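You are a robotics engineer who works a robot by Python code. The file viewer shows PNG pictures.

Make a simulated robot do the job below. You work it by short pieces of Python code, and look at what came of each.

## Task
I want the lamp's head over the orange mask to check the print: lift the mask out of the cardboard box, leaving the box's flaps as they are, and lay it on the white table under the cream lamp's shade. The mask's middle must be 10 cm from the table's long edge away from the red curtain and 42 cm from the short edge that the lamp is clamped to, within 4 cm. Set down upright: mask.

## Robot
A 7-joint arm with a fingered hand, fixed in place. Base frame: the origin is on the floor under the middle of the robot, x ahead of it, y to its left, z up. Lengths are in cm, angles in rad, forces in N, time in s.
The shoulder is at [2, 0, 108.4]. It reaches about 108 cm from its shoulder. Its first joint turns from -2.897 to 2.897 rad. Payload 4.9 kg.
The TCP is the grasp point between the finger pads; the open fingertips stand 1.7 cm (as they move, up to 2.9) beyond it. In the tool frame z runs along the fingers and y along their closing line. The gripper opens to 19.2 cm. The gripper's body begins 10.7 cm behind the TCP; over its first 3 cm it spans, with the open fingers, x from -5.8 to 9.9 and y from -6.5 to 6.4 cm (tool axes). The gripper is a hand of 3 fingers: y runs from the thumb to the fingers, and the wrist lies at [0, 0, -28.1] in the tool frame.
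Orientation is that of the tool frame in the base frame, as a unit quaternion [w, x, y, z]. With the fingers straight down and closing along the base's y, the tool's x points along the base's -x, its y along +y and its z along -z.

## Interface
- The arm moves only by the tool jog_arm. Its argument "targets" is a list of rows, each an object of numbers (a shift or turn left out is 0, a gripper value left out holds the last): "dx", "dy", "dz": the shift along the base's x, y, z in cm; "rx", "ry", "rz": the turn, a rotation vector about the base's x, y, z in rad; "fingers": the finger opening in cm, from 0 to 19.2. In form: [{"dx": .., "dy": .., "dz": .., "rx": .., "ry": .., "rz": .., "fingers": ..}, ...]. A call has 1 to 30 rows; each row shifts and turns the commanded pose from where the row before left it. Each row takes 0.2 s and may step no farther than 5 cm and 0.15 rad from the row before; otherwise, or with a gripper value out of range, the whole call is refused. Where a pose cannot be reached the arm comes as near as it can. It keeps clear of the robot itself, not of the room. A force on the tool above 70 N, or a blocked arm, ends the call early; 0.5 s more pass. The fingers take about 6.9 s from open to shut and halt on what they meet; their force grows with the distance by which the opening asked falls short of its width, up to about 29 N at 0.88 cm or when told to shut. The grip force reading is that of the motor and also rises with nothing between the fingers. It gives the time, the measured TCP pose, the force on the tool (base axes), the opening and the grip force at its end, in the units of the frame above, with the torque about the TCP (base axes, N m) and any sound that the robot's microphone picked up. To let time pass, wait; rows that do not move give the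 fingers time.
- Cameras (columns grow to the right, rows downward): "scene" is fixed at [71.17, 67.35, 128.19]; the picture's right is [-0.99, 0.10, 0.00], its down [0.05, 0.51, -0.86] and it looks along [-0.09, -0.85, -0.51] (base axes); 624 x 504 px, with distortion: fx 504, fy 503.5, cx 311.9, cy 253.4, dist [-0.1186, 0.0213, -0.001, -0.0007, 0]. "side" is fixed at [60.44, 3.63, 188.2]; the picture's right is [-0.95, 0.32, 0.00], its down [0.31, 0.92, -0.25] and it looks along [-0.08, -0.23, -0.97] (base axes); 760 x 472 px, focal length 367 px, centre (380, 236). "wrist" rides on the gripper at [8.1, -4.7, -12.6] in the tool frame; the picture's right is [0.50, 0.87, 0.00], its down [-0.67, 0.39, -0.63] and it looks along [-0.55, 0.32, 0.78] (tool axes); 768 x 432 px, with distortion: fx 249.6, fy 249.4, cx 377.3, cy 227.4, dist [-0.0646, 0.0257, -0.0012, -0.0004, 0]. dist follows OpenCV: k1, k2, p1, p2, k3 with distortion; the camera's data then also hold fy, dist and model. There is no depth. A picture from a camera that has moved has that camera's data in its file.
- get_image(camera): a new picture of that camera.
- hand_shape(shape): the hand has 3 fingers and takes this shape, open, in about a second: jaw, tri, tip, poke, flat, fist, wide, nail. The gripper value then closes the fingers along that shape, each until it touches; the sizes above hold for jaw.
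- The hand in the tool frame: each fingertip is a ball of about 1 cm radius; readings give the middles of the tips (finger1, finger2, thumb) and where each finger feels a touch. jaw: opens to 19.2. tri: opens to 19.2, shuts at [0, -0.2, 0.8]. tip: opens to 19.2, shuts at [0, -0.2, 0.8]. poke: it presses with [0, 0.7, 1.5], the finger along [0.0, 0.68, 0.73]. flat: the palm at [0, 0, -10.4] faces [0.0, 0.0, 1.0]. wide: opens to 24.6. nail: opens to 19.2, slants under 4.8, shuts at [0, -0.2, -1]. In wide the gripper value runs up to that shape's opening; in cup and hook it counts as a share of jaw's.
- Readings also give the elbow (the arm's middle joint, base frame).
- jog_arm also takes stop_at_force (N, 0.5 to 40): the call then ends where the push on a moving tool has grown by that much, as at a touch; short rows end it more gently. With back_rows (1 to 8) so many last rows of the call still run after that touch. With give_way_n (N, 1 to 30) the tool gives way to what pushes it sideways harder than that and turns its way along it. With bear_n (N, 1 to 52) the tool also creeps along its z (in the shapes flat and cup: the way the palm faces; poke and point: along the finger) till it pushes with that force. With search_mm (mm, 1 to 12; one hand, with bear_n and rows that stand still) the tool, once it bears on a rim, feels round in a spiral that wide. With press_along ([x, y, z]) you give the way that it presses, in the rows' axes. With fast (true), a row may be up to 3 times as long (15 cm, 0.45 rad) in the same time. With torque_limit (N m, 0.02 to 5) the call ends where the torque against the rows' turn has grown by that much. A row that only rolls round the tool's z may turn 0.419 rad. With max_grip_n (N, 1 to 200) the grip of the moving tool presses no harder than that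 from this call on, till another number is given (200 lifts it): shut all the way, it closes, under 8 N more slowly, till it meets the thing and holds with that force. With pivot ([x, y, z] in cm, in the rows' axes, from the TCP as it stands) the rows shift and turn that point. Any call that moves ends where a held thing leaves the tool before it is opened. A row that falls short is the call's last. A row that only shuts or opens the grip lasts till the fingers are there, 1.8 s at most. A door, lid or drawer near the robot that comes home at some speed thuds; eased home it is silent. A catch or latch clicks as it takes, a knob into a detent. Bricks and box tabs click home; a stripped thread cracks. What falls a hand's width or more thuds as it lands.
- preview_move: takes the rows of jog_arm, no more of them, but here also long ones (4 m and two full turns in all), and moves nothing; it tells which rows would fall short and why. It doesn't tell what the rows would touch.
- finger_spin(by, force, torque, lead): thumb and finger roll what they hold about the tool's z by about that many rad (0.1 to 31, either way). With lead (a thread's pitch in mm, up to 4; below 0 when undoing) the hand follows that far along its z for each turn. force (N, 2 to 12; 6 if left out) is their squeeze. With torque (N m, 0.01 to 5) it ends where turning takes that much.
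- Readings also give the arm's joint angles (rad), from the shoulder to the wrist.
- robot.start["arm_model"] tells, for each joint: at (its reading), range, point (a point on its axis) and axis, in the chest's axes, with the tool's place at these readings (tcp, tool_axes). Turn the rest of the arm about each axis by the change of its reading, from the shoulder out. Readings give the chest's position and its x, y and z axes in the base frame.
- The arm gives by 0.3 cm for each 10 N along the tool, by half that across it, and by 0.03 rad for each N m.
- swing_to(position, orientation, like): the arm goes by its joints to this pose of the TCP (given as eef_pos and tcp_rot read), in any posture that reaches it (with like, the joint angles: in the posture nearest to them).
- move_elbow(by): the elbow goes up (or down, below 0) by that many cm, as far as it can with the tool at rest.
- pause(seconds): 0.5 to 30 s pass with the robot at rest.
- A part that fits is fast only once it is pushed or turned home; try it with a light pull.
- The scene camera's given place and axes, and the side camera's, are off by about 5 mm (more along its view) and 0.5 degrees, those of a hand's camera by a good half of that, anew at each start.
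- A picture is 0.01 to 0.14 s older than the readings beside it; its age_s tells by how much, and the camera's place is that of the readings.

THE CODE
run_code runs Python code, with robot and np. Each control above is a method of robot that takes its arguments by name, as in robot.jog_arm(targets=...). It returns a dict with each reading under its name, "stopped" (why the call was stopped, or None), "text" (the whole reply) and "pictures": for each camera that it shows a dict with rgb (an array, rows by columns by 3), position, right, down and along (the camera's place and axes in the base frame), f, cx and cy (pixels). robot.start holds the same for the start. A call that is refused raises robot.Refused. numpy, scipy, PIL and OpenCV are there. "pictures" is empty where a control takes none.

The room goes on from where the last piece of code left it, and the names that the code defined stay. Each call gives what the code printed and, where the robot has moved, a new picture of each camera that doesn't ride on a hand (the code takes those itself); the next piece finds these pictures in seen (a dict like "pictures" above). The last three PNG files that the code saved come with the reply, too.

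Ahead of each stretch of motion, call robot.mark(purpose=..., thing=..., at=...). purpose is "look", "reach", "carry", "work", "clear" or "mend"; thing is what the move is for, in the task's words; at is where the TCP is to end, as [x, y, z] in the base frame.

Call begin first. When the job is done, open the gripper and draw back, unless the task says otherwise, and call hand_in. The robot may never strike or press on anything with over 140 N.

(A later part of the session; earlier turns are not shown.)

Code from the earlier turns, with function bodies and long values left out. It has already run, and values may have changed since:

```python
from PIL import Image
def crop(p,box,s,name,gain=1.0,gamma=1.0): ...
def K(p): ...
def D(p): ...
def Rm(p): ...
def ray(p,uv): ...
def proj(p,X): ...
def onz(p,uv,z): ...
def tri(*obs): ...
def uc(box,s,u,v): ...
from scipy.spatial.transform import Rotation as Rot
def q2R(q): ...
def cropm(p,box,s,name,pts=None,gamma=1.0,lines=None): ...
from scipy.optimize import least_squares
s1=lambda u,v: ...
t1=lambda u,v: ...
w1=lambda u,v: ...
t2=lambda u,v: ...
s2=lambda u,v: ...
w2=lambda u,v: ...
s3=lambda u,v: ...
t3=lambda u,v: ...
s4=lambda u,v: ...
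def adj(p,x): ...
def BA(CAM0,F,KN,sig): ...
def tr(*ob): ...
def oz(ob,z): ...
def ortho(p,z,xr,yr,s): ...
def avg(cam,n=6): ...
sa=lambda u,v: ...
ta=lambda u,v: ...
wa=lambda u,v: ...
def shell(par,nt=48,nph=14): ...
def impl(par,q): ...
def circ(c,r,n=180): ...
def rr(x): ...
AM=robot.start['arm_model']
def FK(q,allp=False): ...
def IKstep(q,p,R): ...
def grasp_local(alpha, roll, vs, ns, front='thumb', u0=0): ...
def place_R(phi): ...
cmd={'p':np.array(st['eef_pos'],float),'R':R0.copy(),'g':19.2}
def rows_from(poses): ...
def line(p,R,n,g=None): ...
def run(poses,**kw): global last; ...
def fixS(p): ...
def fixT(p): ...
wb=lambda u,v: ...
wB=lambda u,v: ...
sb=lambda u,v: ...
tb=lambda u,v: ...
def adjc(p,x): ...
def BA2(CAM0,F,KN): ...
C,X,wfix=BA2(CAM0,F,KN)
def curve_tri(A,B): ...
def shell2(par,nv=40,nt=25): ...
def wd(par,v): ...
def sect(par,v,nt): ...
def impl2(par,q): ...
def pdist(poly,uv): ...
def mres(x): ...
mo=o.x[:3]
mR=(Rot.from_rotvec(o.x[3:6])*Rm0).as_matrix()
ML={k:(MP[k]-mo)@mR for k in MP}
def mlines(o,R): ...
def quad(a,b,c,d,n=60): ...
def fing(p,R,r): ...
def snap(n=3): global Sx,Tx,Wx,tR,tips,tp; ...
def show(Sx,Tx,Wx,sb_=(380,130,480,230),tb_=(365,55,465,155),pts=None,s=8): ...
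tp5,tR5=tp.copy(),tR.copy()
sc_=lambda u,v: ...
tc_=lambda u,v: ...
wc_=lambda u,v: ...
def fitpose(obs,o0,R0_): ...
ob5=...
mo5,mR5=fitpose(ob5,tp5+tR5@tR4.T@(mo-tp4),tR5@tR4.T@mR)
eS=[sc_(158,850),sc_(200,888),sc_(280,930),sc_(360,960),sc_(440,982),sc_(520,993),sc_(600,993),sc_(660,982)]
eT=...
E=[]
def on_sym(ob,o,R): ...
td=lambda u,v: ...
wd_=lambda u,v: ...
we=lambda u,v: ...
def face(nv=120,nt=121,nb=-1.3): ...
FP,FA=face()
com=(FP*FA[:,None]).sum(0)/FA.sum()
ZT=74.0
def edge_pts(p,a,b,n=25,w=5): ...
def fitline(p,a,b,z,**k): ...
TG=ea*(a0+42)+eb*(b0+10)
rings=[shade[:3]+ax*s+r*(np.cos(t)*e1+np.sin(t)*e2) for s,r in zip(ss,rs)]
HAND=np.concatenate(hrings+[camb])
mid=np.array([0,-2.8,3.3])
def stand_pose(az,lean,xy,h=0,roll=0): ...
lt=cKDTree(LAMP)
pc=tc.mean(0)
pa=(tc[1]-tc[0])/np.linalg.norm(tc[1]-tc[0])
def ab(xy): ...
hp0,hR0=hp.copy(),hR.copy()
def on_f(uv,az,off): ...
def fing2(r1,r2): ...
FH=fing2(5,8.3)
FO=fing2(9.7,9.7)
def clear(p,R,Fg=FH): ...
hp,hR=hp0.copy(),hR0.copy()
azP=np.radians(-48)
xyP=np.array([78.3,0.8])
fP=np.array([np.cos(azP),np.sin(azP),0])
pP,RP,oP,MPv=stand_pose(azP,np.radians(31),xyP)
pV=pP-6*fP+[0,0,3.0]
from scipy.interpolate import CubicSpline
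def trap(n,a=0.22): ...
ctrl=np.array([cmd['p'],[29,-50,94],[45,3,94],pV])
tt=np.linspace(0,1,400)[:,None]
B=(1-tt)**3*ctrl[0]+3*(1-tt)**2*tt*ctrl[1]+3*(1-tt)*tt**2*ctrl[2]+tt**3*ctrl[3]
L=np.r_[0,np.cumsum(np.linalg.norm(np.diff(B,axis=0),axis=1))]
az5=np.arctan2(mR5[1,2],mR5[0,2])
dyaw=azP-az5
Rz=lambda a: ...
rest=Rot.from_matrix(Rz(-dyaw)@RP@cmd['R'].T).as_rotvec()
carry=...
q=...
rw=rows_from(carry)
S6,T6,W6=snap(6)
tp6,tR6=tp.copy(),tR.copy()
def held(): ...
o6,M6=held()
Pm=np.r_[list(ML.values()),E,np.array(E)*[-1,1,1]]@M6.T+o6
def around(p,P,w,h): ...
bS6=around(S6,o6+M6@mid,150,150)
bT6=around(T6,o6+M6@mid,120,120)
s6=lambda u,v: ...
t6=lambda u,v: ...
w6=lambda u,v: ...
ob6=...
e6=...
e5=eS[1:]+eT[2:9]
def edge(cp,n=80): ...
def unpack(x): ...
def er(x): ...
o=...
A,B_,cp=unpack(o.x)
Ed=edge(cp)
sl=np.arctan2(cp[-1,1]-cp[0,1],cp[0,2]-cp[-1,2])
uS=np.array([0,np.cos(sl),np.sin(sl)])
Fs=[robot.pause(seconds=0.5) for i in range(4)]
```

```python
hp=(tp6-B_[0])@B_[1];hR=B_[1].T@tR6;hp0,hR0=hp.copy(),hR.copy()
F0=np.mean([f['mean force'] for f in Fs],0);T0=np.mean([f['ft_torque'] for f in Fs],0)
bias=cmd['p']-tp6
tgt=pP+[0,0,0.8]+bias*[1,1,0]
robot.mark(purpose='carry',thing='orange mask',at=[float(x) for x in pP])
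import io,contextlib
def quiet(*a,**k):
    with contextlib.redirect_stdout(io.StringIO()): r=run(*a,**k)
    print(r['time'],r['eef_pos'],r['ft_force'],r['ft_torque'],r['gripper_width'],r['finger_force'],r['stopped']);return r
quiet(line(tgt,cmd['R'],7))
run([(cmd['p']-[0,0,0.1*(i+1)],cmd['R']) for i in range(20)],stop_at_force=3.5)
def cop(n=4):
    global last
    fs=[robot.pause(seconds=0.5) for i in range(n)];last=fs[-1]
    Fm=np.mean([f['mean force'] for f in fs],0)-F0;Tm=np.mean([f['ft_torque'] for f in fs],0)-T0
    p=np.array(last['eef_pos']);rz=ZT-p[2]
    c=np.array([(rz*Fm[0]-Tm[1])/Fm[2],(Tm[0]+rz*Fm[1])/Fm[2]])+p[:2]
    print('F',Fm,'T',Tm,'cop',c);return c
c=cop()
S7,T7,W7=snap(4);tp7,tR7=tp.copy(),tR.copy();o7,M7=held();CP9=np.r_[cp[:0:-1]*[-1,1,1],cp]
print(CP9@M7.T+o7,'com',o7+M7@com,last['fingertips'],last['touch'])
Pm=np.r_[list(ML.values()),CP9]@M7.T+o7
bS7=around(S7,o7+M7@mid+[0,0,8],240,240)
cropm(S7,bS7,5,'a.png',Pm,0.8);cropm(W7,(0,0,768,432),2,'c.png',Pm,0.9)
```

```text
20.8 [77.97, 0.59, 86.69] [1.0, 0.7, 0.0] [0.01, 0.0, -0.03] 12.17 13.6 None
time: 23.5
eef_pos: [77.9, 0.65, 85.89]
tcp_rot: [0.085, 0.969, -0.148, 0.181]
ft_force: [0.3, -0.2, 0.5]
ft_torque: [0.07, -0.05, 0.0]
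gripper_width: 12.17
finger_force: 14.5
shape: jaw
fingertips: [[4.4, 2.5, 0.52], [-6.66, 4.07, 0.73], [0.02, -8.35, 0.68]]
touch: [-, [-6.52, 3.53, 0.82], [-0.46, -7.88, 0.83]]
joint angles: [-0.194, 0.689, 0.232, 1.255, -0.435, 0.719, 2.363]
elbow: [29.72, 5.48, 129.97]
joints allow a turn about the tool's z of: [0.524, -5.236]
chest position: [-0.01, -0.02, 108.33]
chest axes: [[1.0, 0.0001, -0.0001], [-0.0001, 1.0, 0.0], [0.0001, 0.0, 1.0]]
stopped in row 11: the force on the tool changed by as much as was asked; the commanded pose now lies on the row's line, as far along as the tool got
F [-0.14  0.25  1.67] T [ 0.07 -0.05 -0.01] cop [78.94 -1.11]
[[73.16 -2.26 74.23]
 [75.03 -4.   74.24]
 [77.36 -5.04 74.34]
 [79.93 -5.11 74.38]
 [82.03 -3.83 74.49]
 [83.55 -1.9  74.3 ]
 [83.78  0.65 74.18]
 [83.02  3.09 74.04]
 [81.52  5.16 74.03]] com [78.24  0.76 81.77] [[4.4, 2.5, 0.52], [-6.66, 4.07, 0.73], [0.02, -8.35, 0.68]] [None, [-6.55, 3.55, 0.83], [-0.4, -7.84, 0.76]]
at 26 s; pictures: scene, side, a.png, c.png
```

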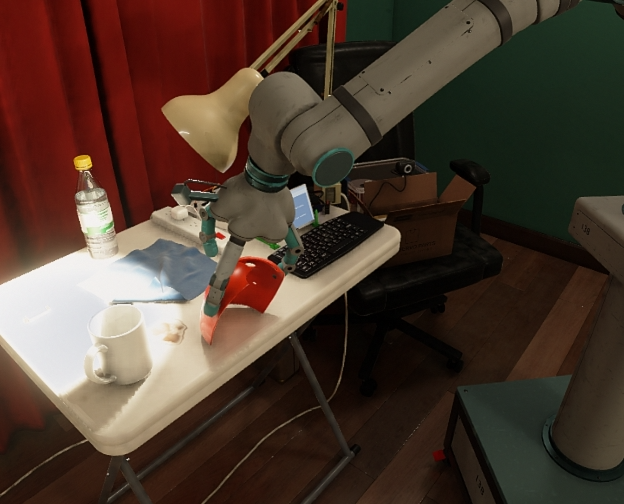

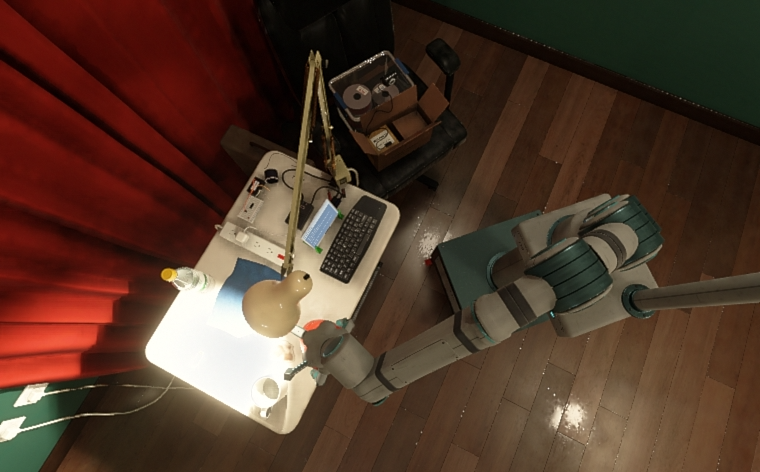

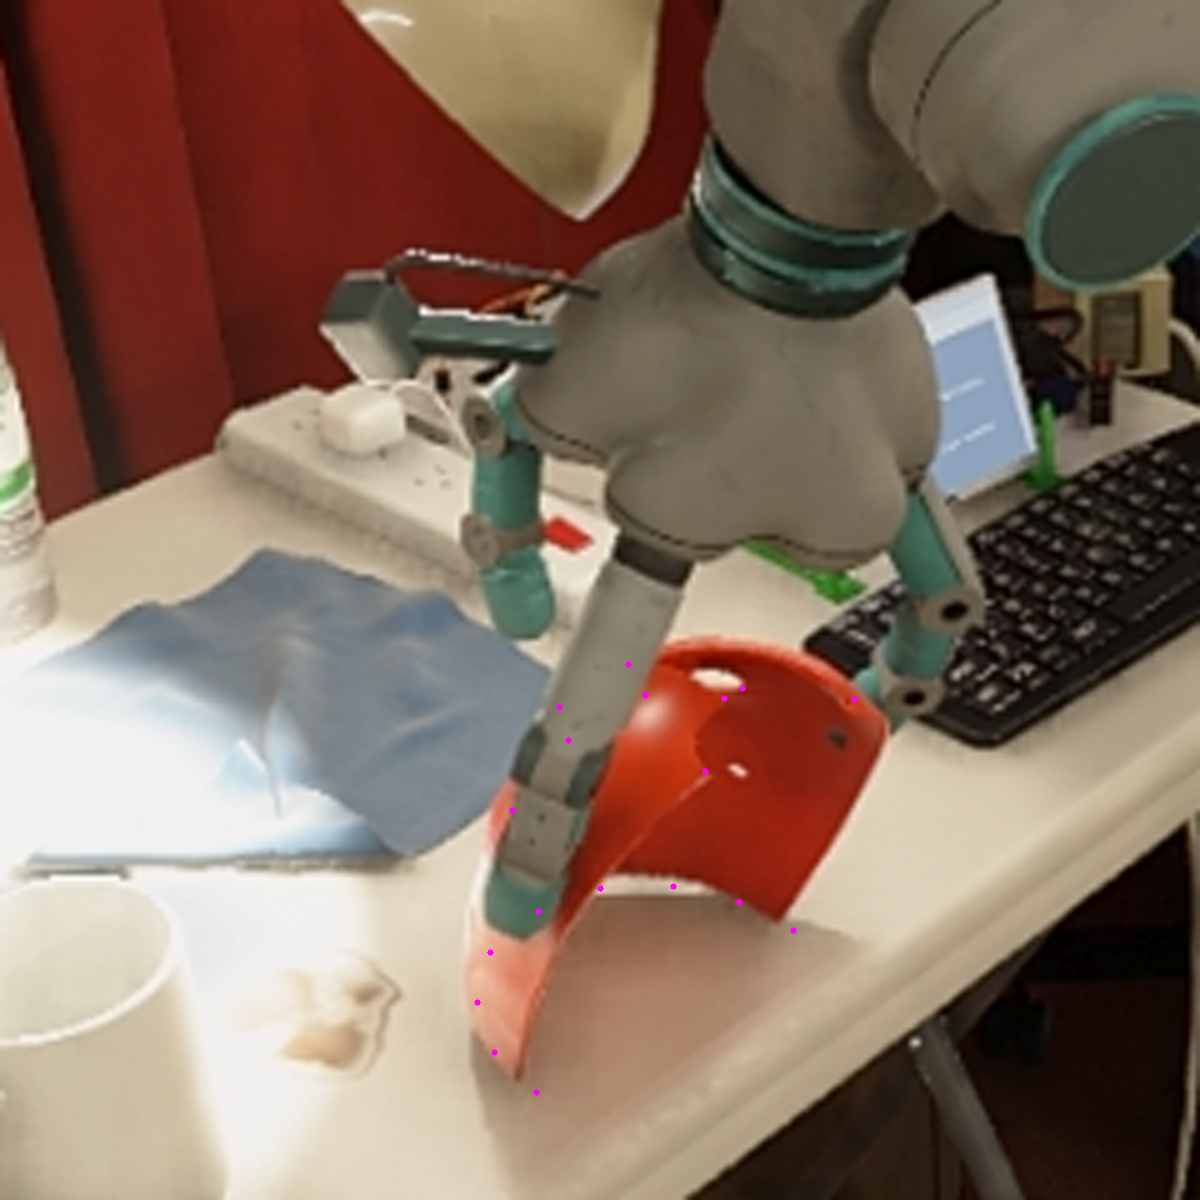

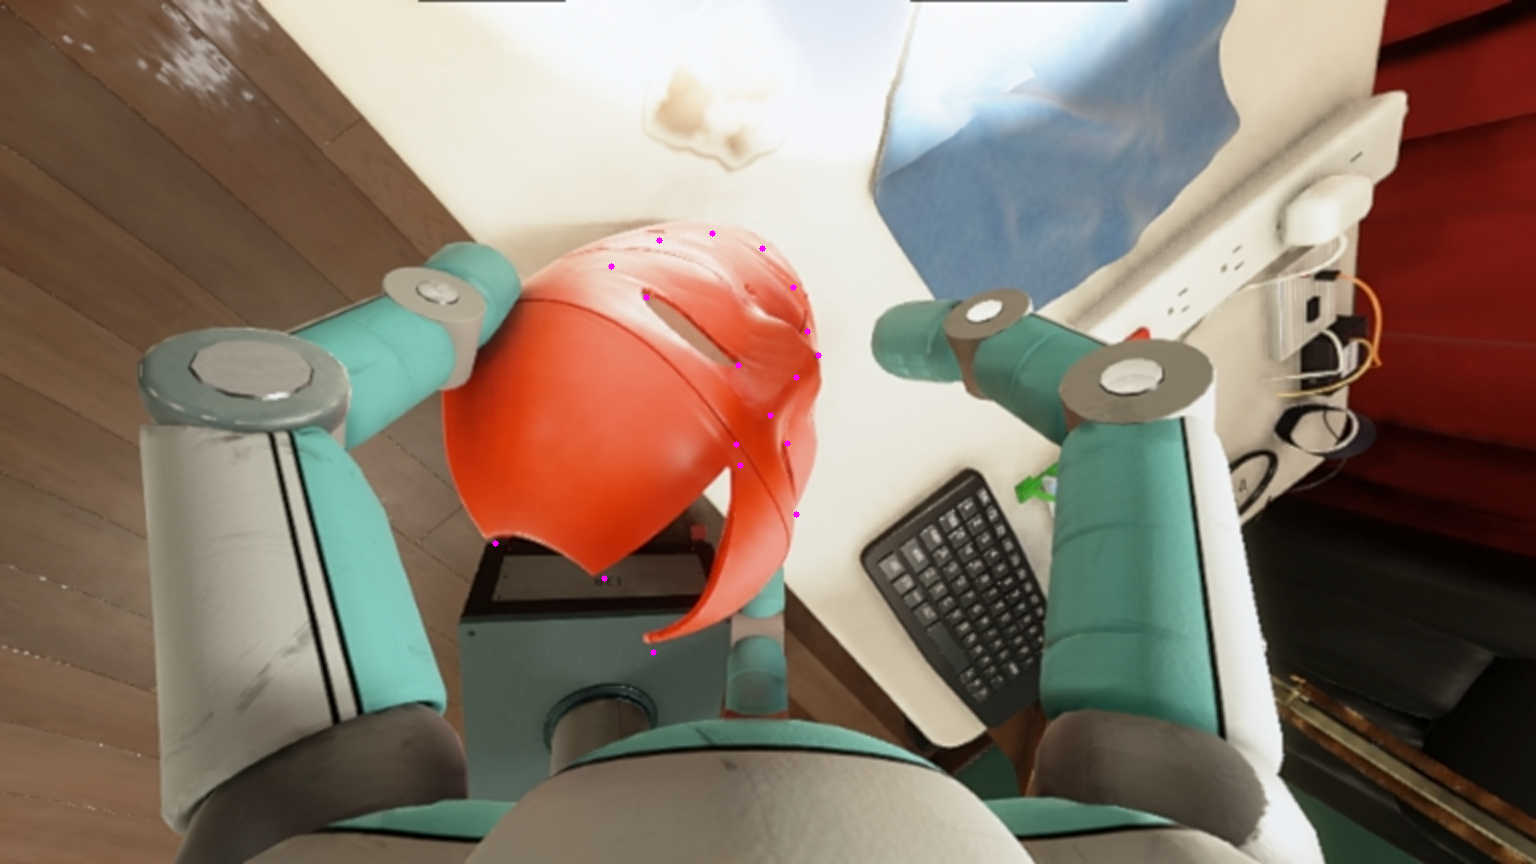

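```python
def cop(n=4):
    global last
    fs=[robot.pause(seconds=0.5) for i in range(n)];last=fs[-1]
    Fm=np.mean([f['mean force'] for f in fs],0)-F0;Tm=100*(np.mean([f['ft_torque'] for f in fs],0)-T0)
    p=np.array(last['eef_pos']);rz=ZT-p[2]
    c=np.array([(rz*Fm[0]-Tm[1])/Fm[2],(Tm[0]+rz*Fm[1])/Fm[2]])+p[:2]
    print('F',Fm,'T',Tm,'cop',c);return c
c=cop(8)
def om(im):
    a=im.astype(float);return np.clip((a[...,0]-a[...,1])/(a[...,0]+20)*3,0,1)
im=np.dstack([om(W6['rgb']),om(W7['rgb']),om(W7['rgb'])]);cropm({'rgb':(im*255).astype(np.uint8)},(205,100,425,330),5,'a.png')
cropm(S7,(190,250,300,360),10,'b.png',None,1.3)
a=cropm(W6,(205,100,425,330),4,None,None,1.2);b=cropm(W7,(205,100,425,330),4,None,None,1.2);Image.fromarray(np.hstack([a,b])).save('c.png')
```

```text
F [-0.24  0.17  1.76] T [ 7.75 -5.88  1.75] cop [82.84  3.93]
at 30 s; pictures: scene, side, a.png, b.png, c.png
```

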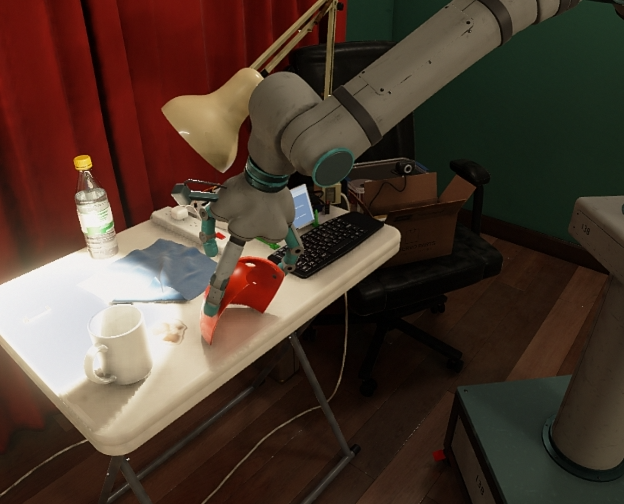

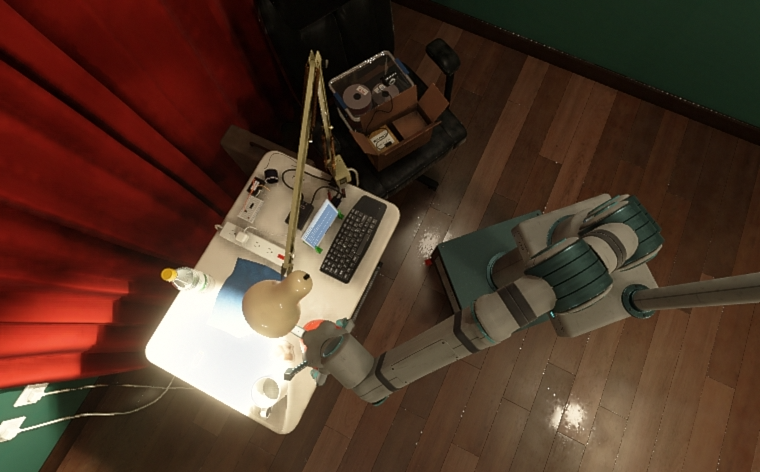

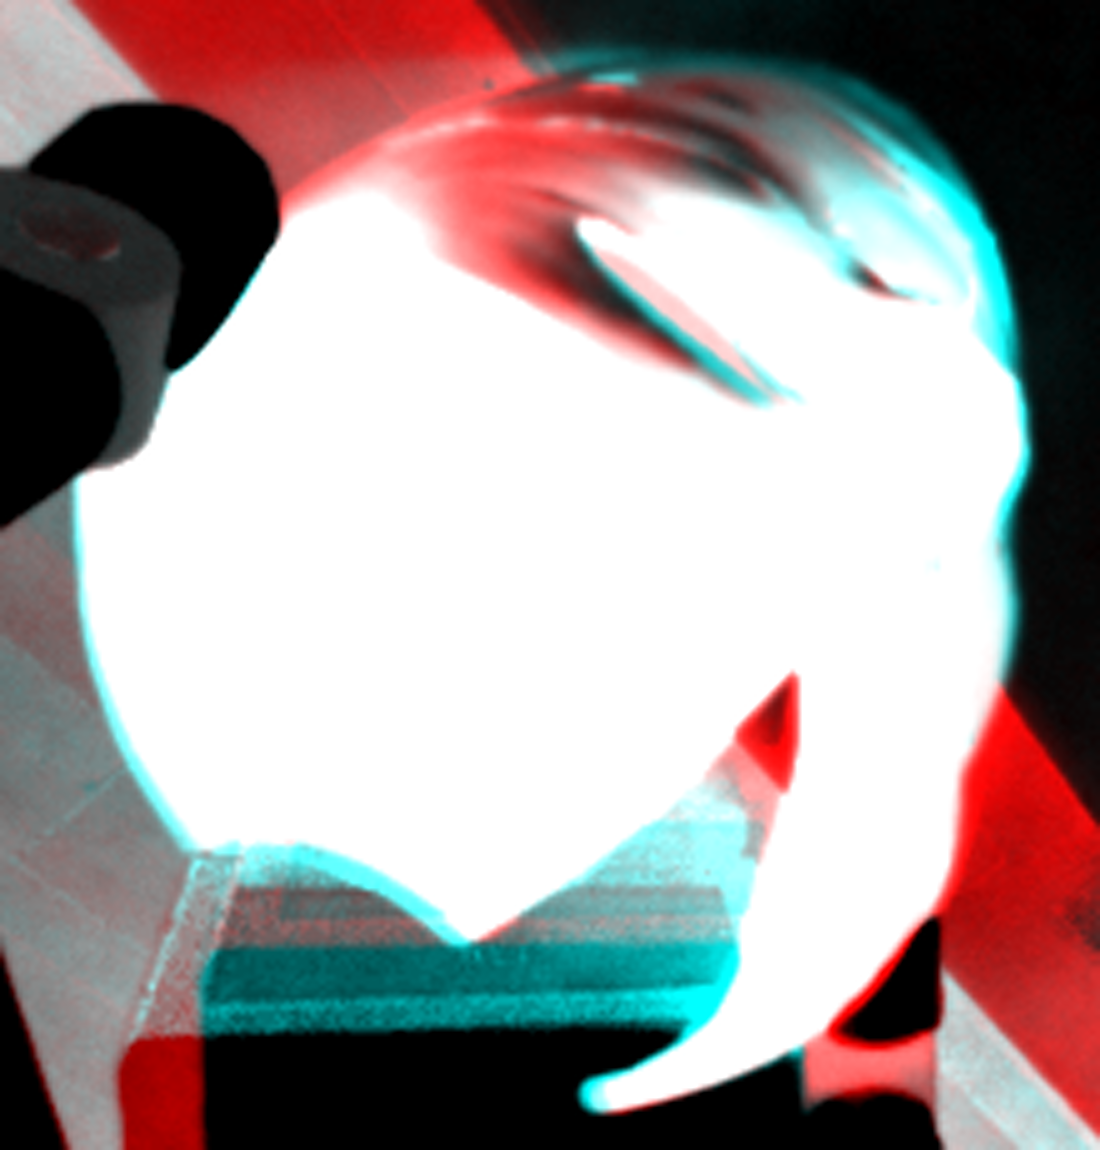

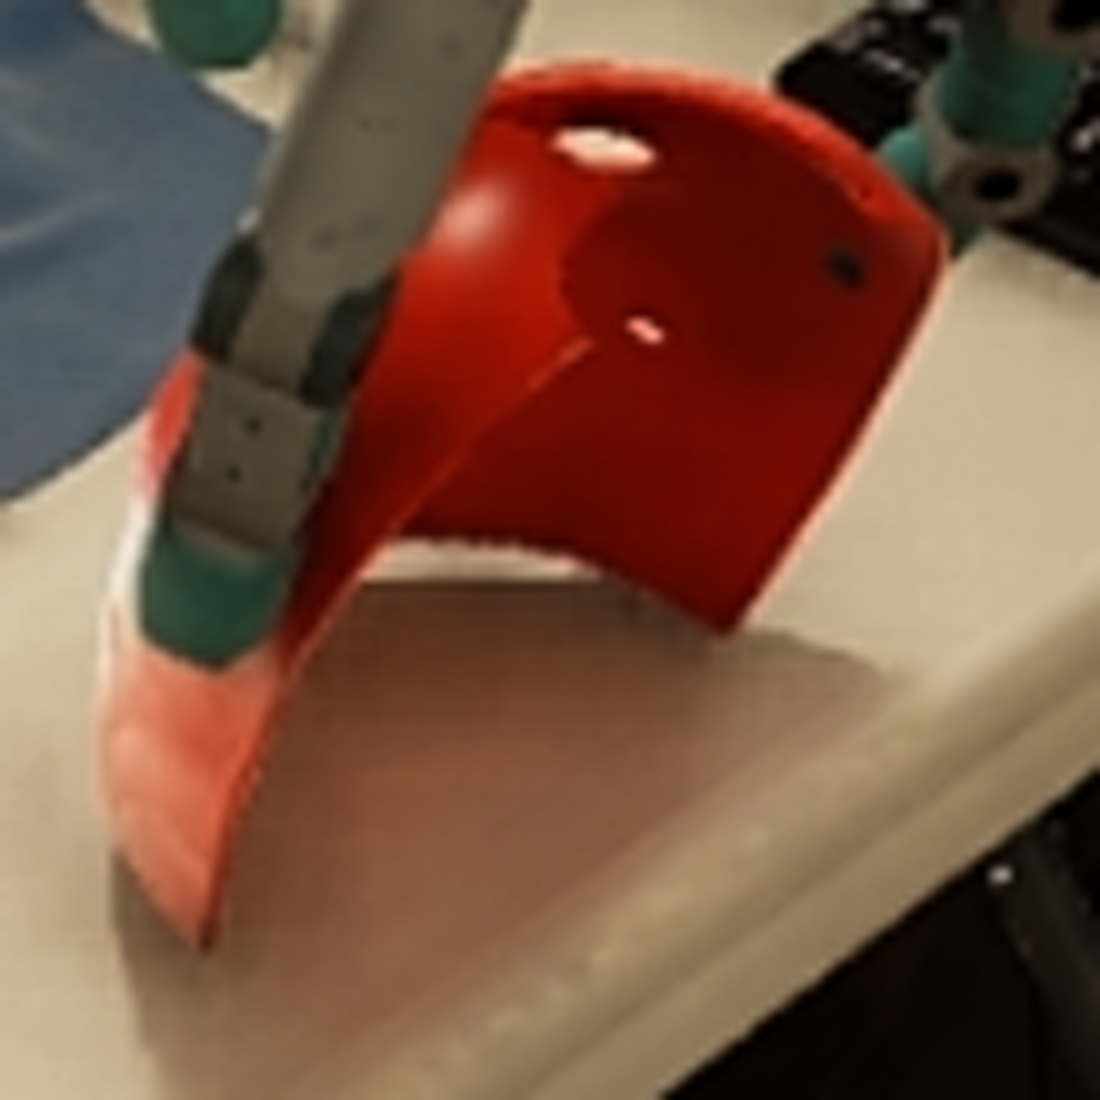

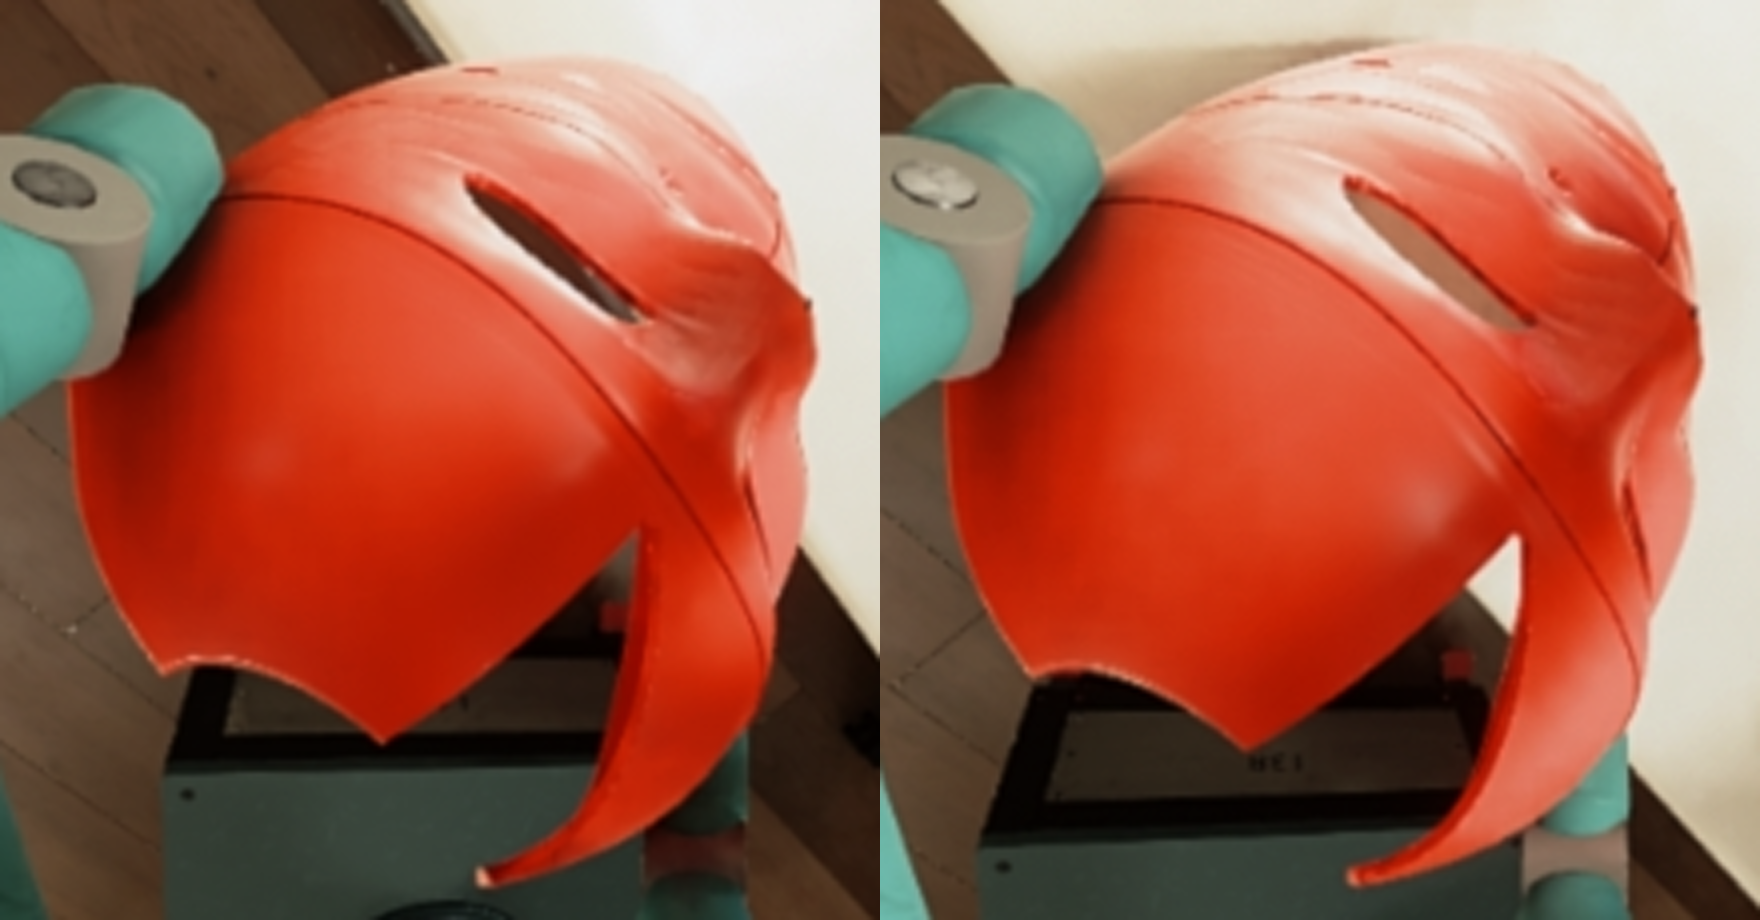

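```python
pc=np.array([-3.47,-2.19,0.76])
def pivot_poses(deg,n,shift=np.zeros(3),pre=None):
    P=cmd['p']+cmd['R']@pc;out=[]
    if pre is not None: P=P+pre;out.append((P-cmd['R']@pc,cmd['R']))
    for s in trap(n,0.25):
        R=cmd['R']@Rot.from_rotvec(-pa*np.radians(deg)*s).as_matrix();out.append((P+shift*s-R@pc,R))
    return out
full=pivot_poses(35,14,0.6*fP);print([clear(*x).round(1) for x in full[::3]]);print(robot.preview_move(targets=rows_from(full))['text'])
robot.mark(purpose='carry',thing='orange mask',at=[float(x) for x in full[-1][0]])
run(pivot_poses(12,6,0.3*fP+[0,0,0.06],pre=np.array([0,0,-0.15])))
c=cop(3)
S8,T8,W8=snap(4);tp8,tR8=tp.copy(),tR.copy()
print('pinch',tp7+tR7@pc,tp8+tR8@pc)
a=cropm(S7,(190,240,310,360),7,None,None,1.2);b=cropm(S8,(190,240,310,360),7,None,None,1.2);Image.fromarray(np.hstack([a,b])).save('a.png')
cropm(W8,(0,0,768,432),2,'b.png',None,1.1)
```

```text
[array([2.8, 6.6, 3.1]), array([4.2, 7.8, 3.4]), array([6.5, 9.3, 3.4]), array([ 9. , 11.4,  4.3]), array([10.8, 13.1,  5.3])]
every row is in reach
fingertips at the last pose, as now bent (base frame): [[78.8, -1.2, 91.3], [71.2, -2.1, 83.2], [81.1, 7.9, 84.3]]
time: 31.4
eef_pos: [77.7, 0.75, 86.46]
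tcp_rot: [0.147, 0.943, -0.146, 0.262]
ft_force: [0.0, 1.2, -0.8]
ft_torque: [0.02, 0.03, 0.0]
gripper_width: 12.17
finger_force: 13.6
shape: jaw
fingertips: [[4.4, 2.5, 0.52], [-6.66, 4.07, 0.73], [0.02, -8.35, 0.68]]
touch: [-, [-6.51, 3.56, 0.82], [-0.42, -7.87, 0.72]]
joint angles: [-0.234, 0.562, 0.375, 1.379, -0.892, 0.614, 2.806]
elbow: [27.9, 6.55, 131.27]
joints allow a turn about the tool's z of: [0.175, -5.76]
chest position: [-0.01, -0.02, 108.33]
chest axes: [[1.0, 0.0001, -0.0001], [-0.0001, 1.0, 0.0], [0.0001, 0.0, 1.0]]
F [0.36 0.07 0.19] T [2.33 0.17 0.75] cop [53.26  8.59]
pinch [75.75  3.44 83.64] [75.98  3.15 83.55]
at 33 s; pictures: scene, side, a.png, b.png
```

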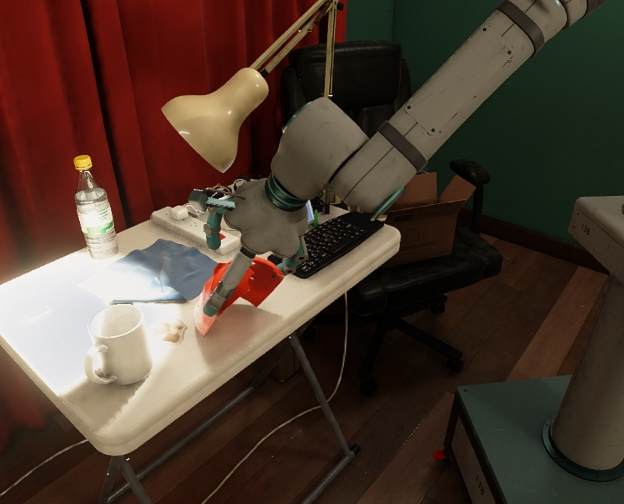

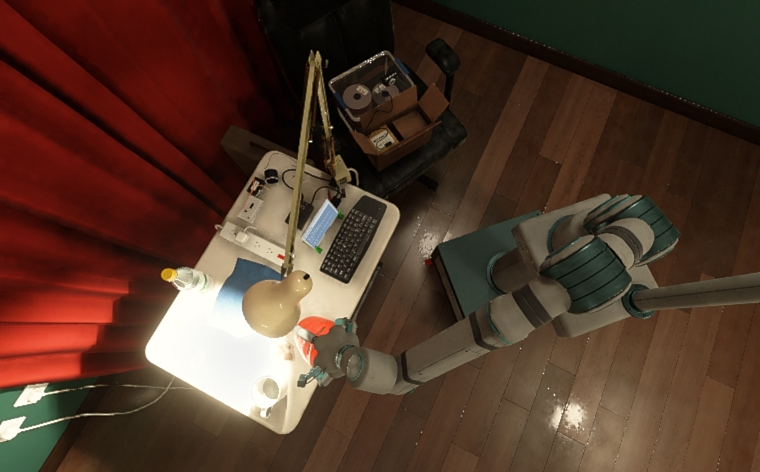

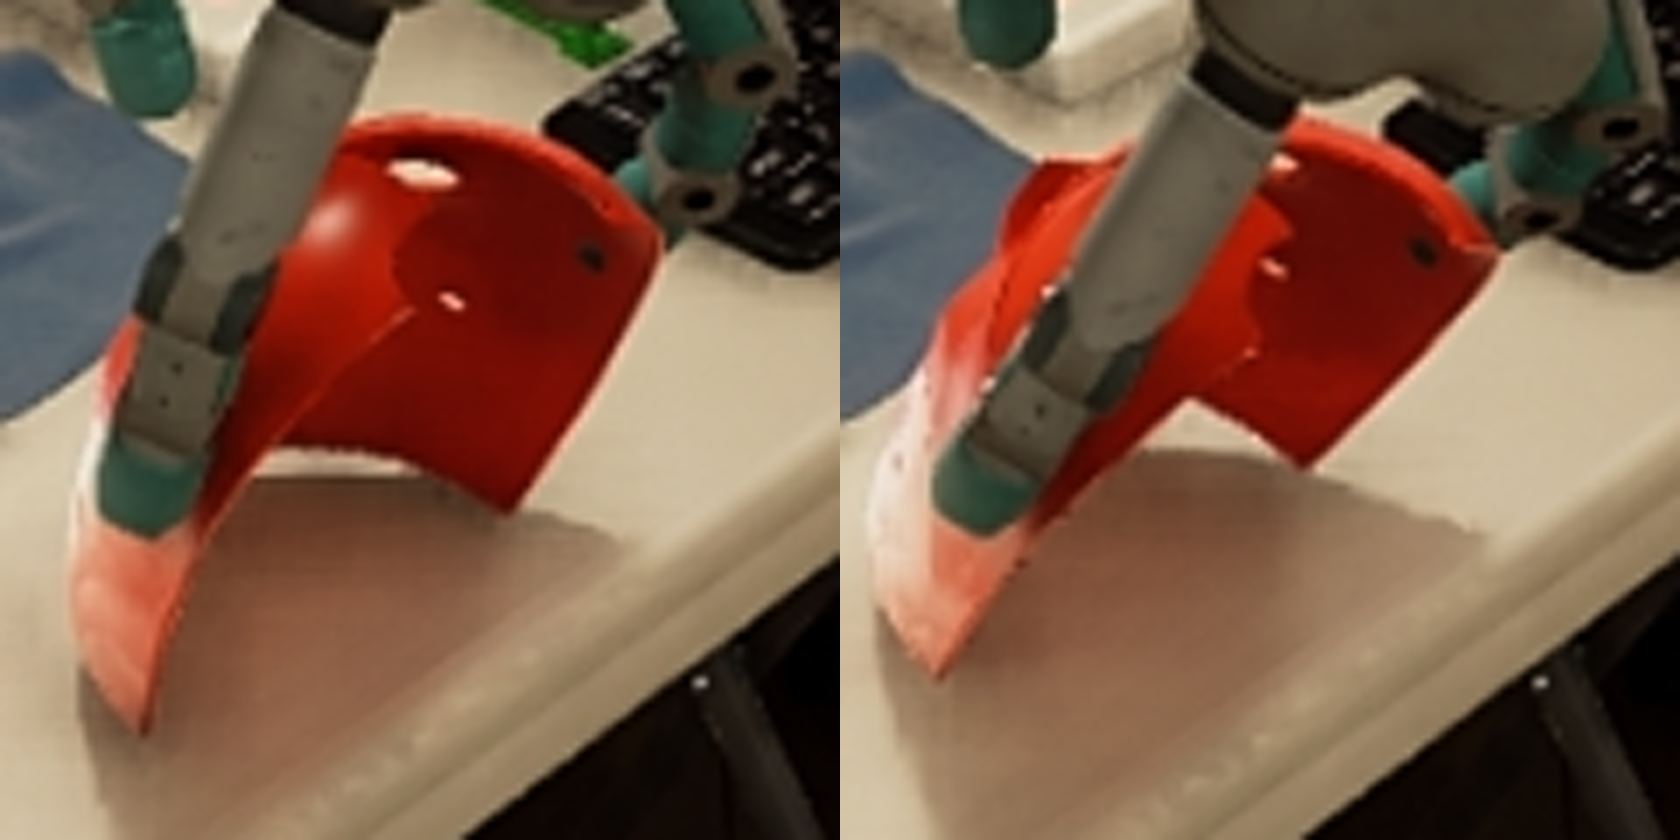

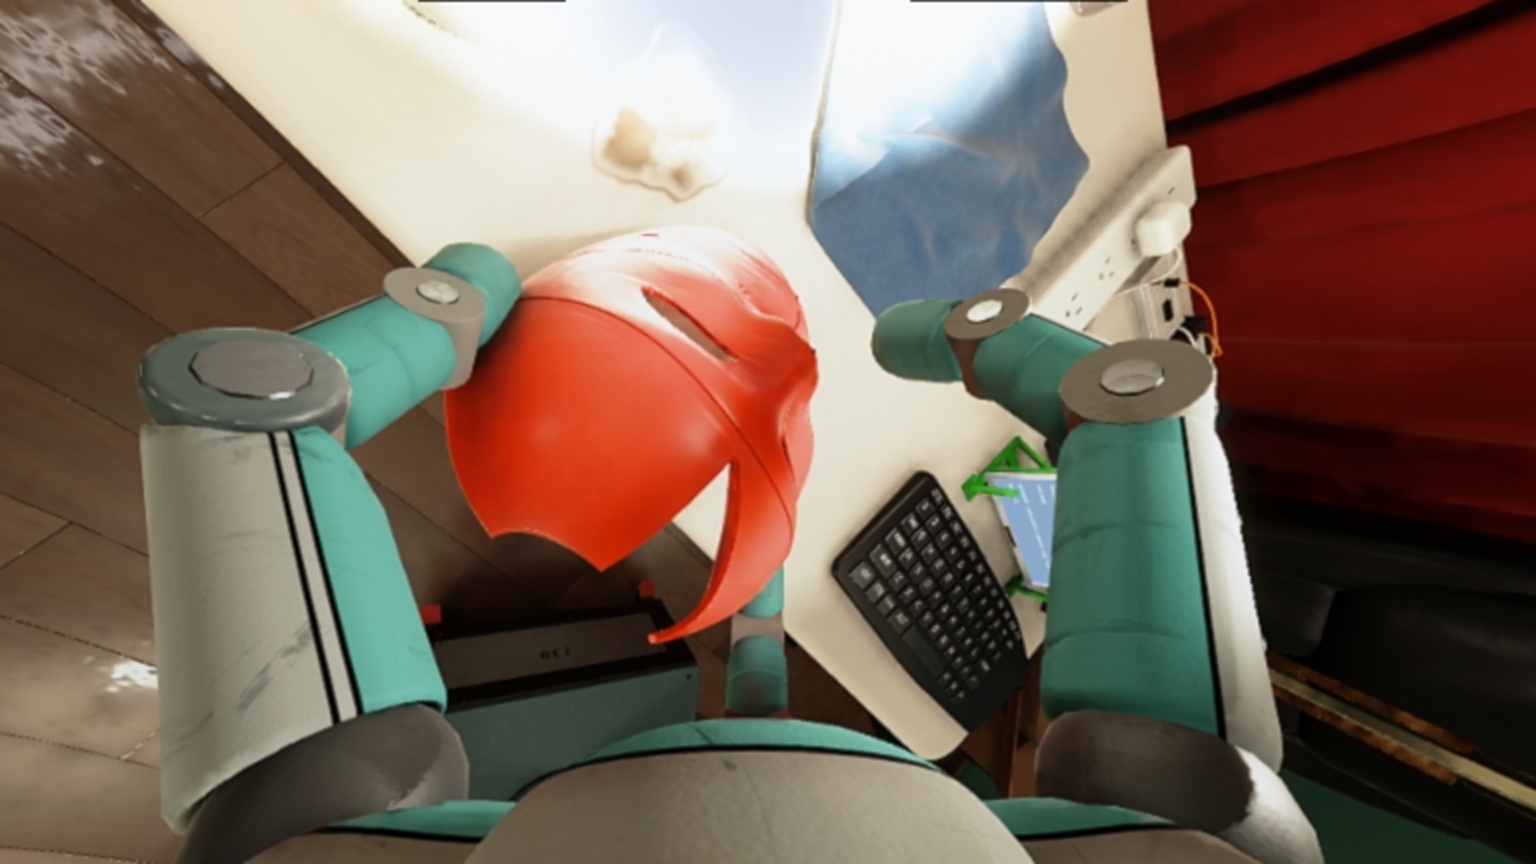

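```python
SL=np.radians(28)
def final_pose(dl,az,off,h):
    Q=Rot.from_rotvec(-pa*np.radians(dl)).as_matrix();hR_=hR0@Q;hp_=hp0+hR0@(pc-Q@pc)
    f=np.array([np.cos(az),np.sin(az),0]);z=np.array([0,0,1.])
    v=z*np.cos(SL)-f*np.sin(SL);n=f*np.cos(SL)+z*np.sin(SL);R=np.c_[np.cross(v,n),v,n]
    o=np.r_[TG+off-(R@mid)[:2],ZT+h-(Ed@R.T)[:,2].min()]
    return o+R@hp_,R@hR_,o,R
for dl in (24,30,36):
    for az in (-50,-65,-80):
        p,R,o,M=final_pose(dl,np.radians(az),np.array([-1.0,0.1]),0.3)
        q=np.array(last['joint angles']);mx=0
        for pp,RR,_ in line(p,R,8): q=IKstep(q,pp,RR);mx=max(mx,q[6])
        print(dl,az,p,'pinch z',(p+R@pc)[2].round(2),'clear',clear(p,R),clear(p-[0,0,.3],R,FO)[2].round(1),q,round(mx,2),robot.preview_move(targets=rows_from(line(p,R,10)))['text'].split('\n')[0][:110])
```

```text
24 -50 [75.17 -7.03 87.4 ] pinch z 84.07 clear [4.17 2.74 1.94] 1.4 [-0.12  0.36  0.58  1.5  -1.36  0.56  3.22] 3.22 every row is in reach
24 -65 [75.28 -6.8  87.4 ] pinch z 84.07 clear [3.47 1.31 2.23] 1.8 [-0.2   0.52  0.46  1.38 -1.12  0.79  3.23] 3.23 every row is in reach
24 -80 [75.44 -6.6  87.4 ] pinch z 84.07 clear [2.55 1.13 2.48] 2.2 [-0.24  0.71  0.36  1.2  -0.94  1.03  3.27] 3.27 every row is in reach
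30 -50 [74.9  -6.78 87.64] pinch z 84.07 clear [5.65 4.51 2.49] 1.6 [-0.14  0.32  0.66  1.5  -1.56  0.62  3.42] 3.42 every row is in reach
30 -65 [75.08 -6.48 87.64] pinch z 84.07 clear [4.86 3.05 2.6 ] 2.1 [-0.22  0.52  0.51  1.38 -1.26  0.86  3.37] 3.37 every row is in reach
30 -80 [75.33 -6.25 87.64] pinch z 84.07 clear [3.86 1.93 2.63] 2.3 [-0.26  0.73  0.38  1.18 -1.03  1.1   3.35] 3.35 would fall short: row 9 (row 9: joint 4, 7 at its end (1 is at the shoulder); short by 0.4 cm and 0.052 rad; a
36 -50 [74.62 -6.51 87.83] pinch z 84.07 clear [7.19 6.3  3.19] 1.7 [-0.15  0.31  0.71  1.49 -1.71  0.72  3.57] 3.57 would fall short: row 8, 9 (row 8: joint 3, 7 at its end (1 is at the shoulder); short by 0.7 cm and 0.035 rad
36 -65 [74.88 -6.15 87.83] pinch z 84.07 clear [6.33 4.84 3.19] 2.2 [-0.24  0.53  0.55  1.37 -1.37  0.93  3.48] 3.48 would fall short: row 9 (row 9: joint 3, 7 at its end (1 is at the shoulder); short by 0.7 cm and 0.035 rad; a
36 -80 [75.23 -5.87 87.83] pinch z 84.07 clear [5.22 3.57 3.02] 2.5 [-0.29  0.76  0.4   1.16 -1.12  1.17  3.42] 3.42 would fall short: row 8, 9 (row 8: joint 4, 7 at its end (1 is at the shoulder); short by 0.8 cm and 0.087 rad
at 33 s; pictures: scene, side
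```

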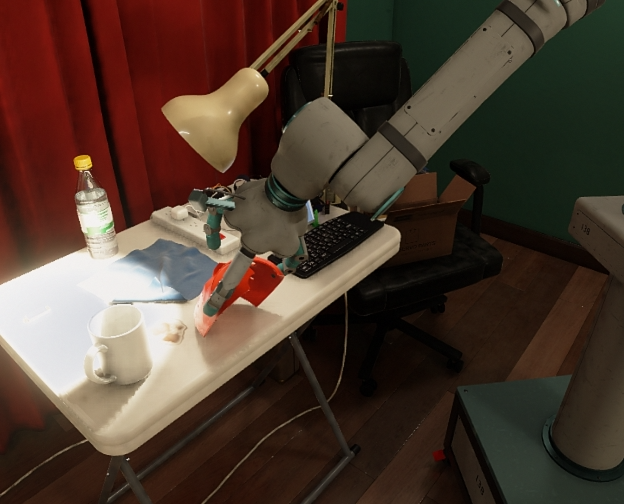

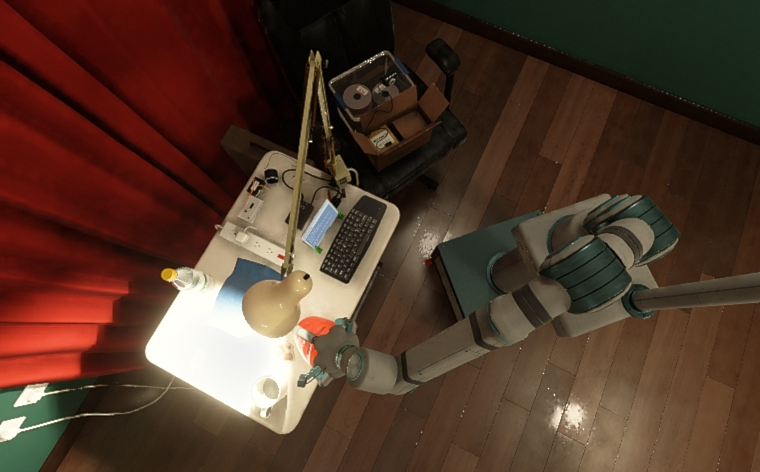

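```python
from scipy.optimize import minimize
lo,hi=np.array(AM['range']).T
def ik_lim(p,R,q0,j7):
    def r(q):
        p0,R0_=FK(np.r_[q,j7]);return np.r_[(p-p0)/30,Rot.from_matrix(R@R0_.T).as_rotvec()]
    o=least_squares(r,np.array(q0[:6]),bounds=(lo[:6],hi[:6]));return o.x,round(o.cost,6)
def lead_path(p,R,n):
    P0_=cmd['p']+cmd['R']@pc;P1=p+R@pc;rv=Rot.from_matrix(R@cmd['R'].T).as_rotvec();out=[]
    for t in np.linspace(0,1,n+1)[1:]:
        s=t*t*(3-2*t);u=min(1,t/0.75);u=u*u*(3-2*u);RR=Rot.from_rotvec(rv*u).as_matrix()@cmd['R'];out.append((P0_+(P1-P0_)*s-RR@pc,RR))
    return out
for dl,az,off in ((23,-50,(-1.2,0)),(25,-52,(-1.2,0)),(26,-58,(-1.2,0)),(28,-58,(-1.2,0)),(27,-65,(-1.2,0)),(23,-40,(-1.3,0))):
    p,R,o,M=final_pose(dl,np.radians(az),np.array(off),0.3);ps=lead_path(p,R,12)
    print(dl,az,'path',np.min([clear(*x) for x in ps],0),'open',clear(p-[0,0,.3],R,FO)[2].round(1),ik_lim(p,R,last['joint angles'],2.98),robot.preview_move(targets=rows_from(ps))['text'].split('\n')[0][:110])
C['W8']=W8;C['W7']=W7
print('shade lowest',rings[0][rings[0][:,2].argmin()])
```

```text
23 -50 path [4.08 2.49 1.53] open 1.5 (array([-0.14,  0.13,  1.1 ,  1.09, -1.14,  0.6 ]), np.float64(0.0)) every row is in reach
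25 -52 path [4.47 2.88 1.73] open 1.7 (array([-0.16,  0.07,  1.29,  0.9 , -1.12,  0.67]), np.float64(0.0)) every row is in reach
26 -58 path [4.42 2.58 1.91] open 1.9 (array([-0.2 ,  0.11,  1.41,  0.67, -1.05,  0.81]), np.float64(0.0)) every row is in reach
28 -58 path [4.9  3.18 2.05] open 2.0 (array([-0.21,  0.09,  1.54,  0.53, -1.07,  0.84]), np.float64(0.0)) every row is in reach
27 -65 path [4.25 2.17 2.11] open 2.1 (array([-0.23,  0.21,  1.51,  0.37, -0.98,  0.97]), np.float64(0.0)) every row is in reach
23 -40 path [4.47 3.43 1.34] open 1.3 (array([-0.08,  0.09,  1.03,  1.26, -1.31,  0.42]), np.float64(0.0)) every row is in reach
shade lowest [78.66 -9.45 98.42]
at 33 s; pictures: scene, side
```

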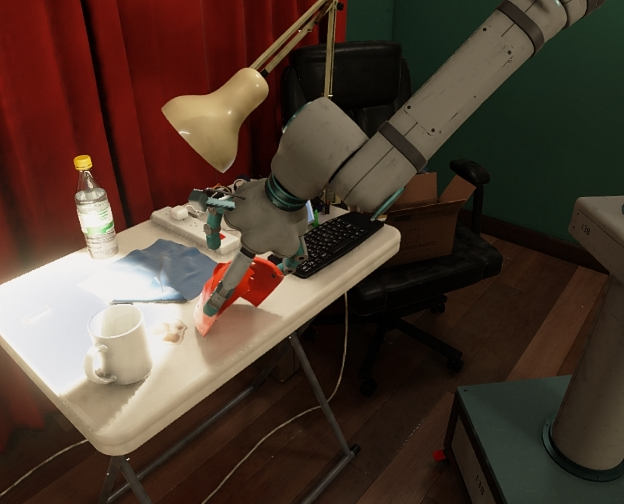

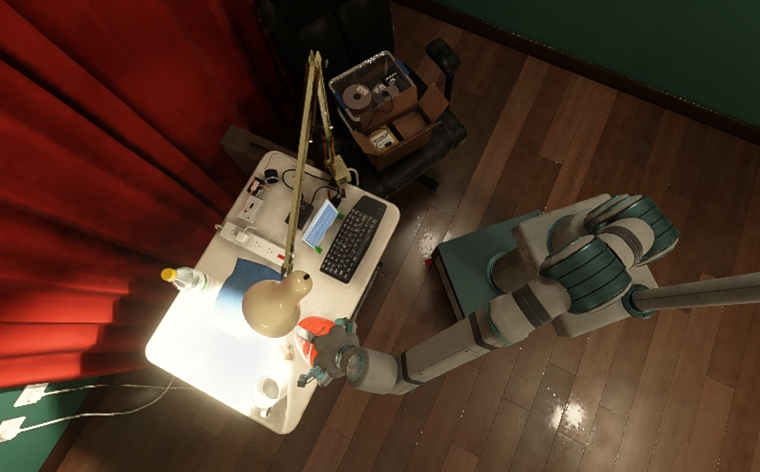

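```python
azF=np.radians(-54);fF=np.array([np.cos(azF),np.sin(azF),0])
pF,RF,oF,MF=final_pose(24,azF,np.array([-1.3,0.1]),0.35);ps=lead_path(pF,RF,16)
print(np.min([clear(*x) for x in ps],0))
pv=robot.preview_move(targets=rows_from(ps))['text'];print(pv);assert pv.startswith('every row')
robot.mark(purpose='carry',thing='orange mask',at=[float(x) for x in pF])
run(ps);print(pF)
S9,T9,W9=snap(4);tp9,tR9=tp.copy(),tR.copy();print('pinch',tp+tR@pc,clear(tp,tR))
o9,M9=held();Pm=np.r_[list(ML.values()),CP9]@M9.T+o9;print((CP9@M9.T+o9)[:,2])
cropm(S9,(150,110,370,350),5,'a.png',np.r_[Pm,FH[:24:4]@tR.T+tp],0.9,[rings[0]]);cropm(W9,(0,0,768,432),2,'b.png',None,1.1)
```

```text
[4.25 2.52 1.73]
every row is in reach
fingertips at the last pose, as now bent (base frame): [[77.1, -10.5, 90.4], [68.4, -9.3, 83.5], [79.3, -0.4, 84.9]]
time: 36.2
eef_pos: [74.98, -6.94, 87.34]
tcp_rot: [0.203, 0.905, -0.2, 0.315]
ft_force: [0.4, -1.1, -0.7]
ft_torque: [0.0, -0.01, -0.02]
gripper_width: 12.17
finger_force: 13.8
shape: jaw
fingertips: [[4.4, 2.5, 0.52], [-6.66, 4.07, 0.73], [0.02, -8.35, 0.68]]
touch: [-, [-6.53, 3.5, 0.79], [-0.44, -7.86, 0.7]]
joint angles: [-0.168, 0.133, 1.166, 0.979, -1.107, 0.688, 3.005]
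elbow: [22.76, 3.58, 127.13]
joints allow a turn about the tool's z of: [0.0, -6.283]
chest position: [-0.01, -0.02, 108.33]
chest axes: [[1.0, 0.0001, -0.0001], [-0.0001, 1.0, 0.0], [0.0001, 0.0, 1.0]]
[74.89 -6.96 87.45]
pinch [73.92 -4.67 84.  ] [4.2  2.49 2.19]
[75.88 76.8  77.77 78.52 78.88 78.65 78.   77.08 76.17]
at 36 s; pictures: scene, side, a.png, b.png
```

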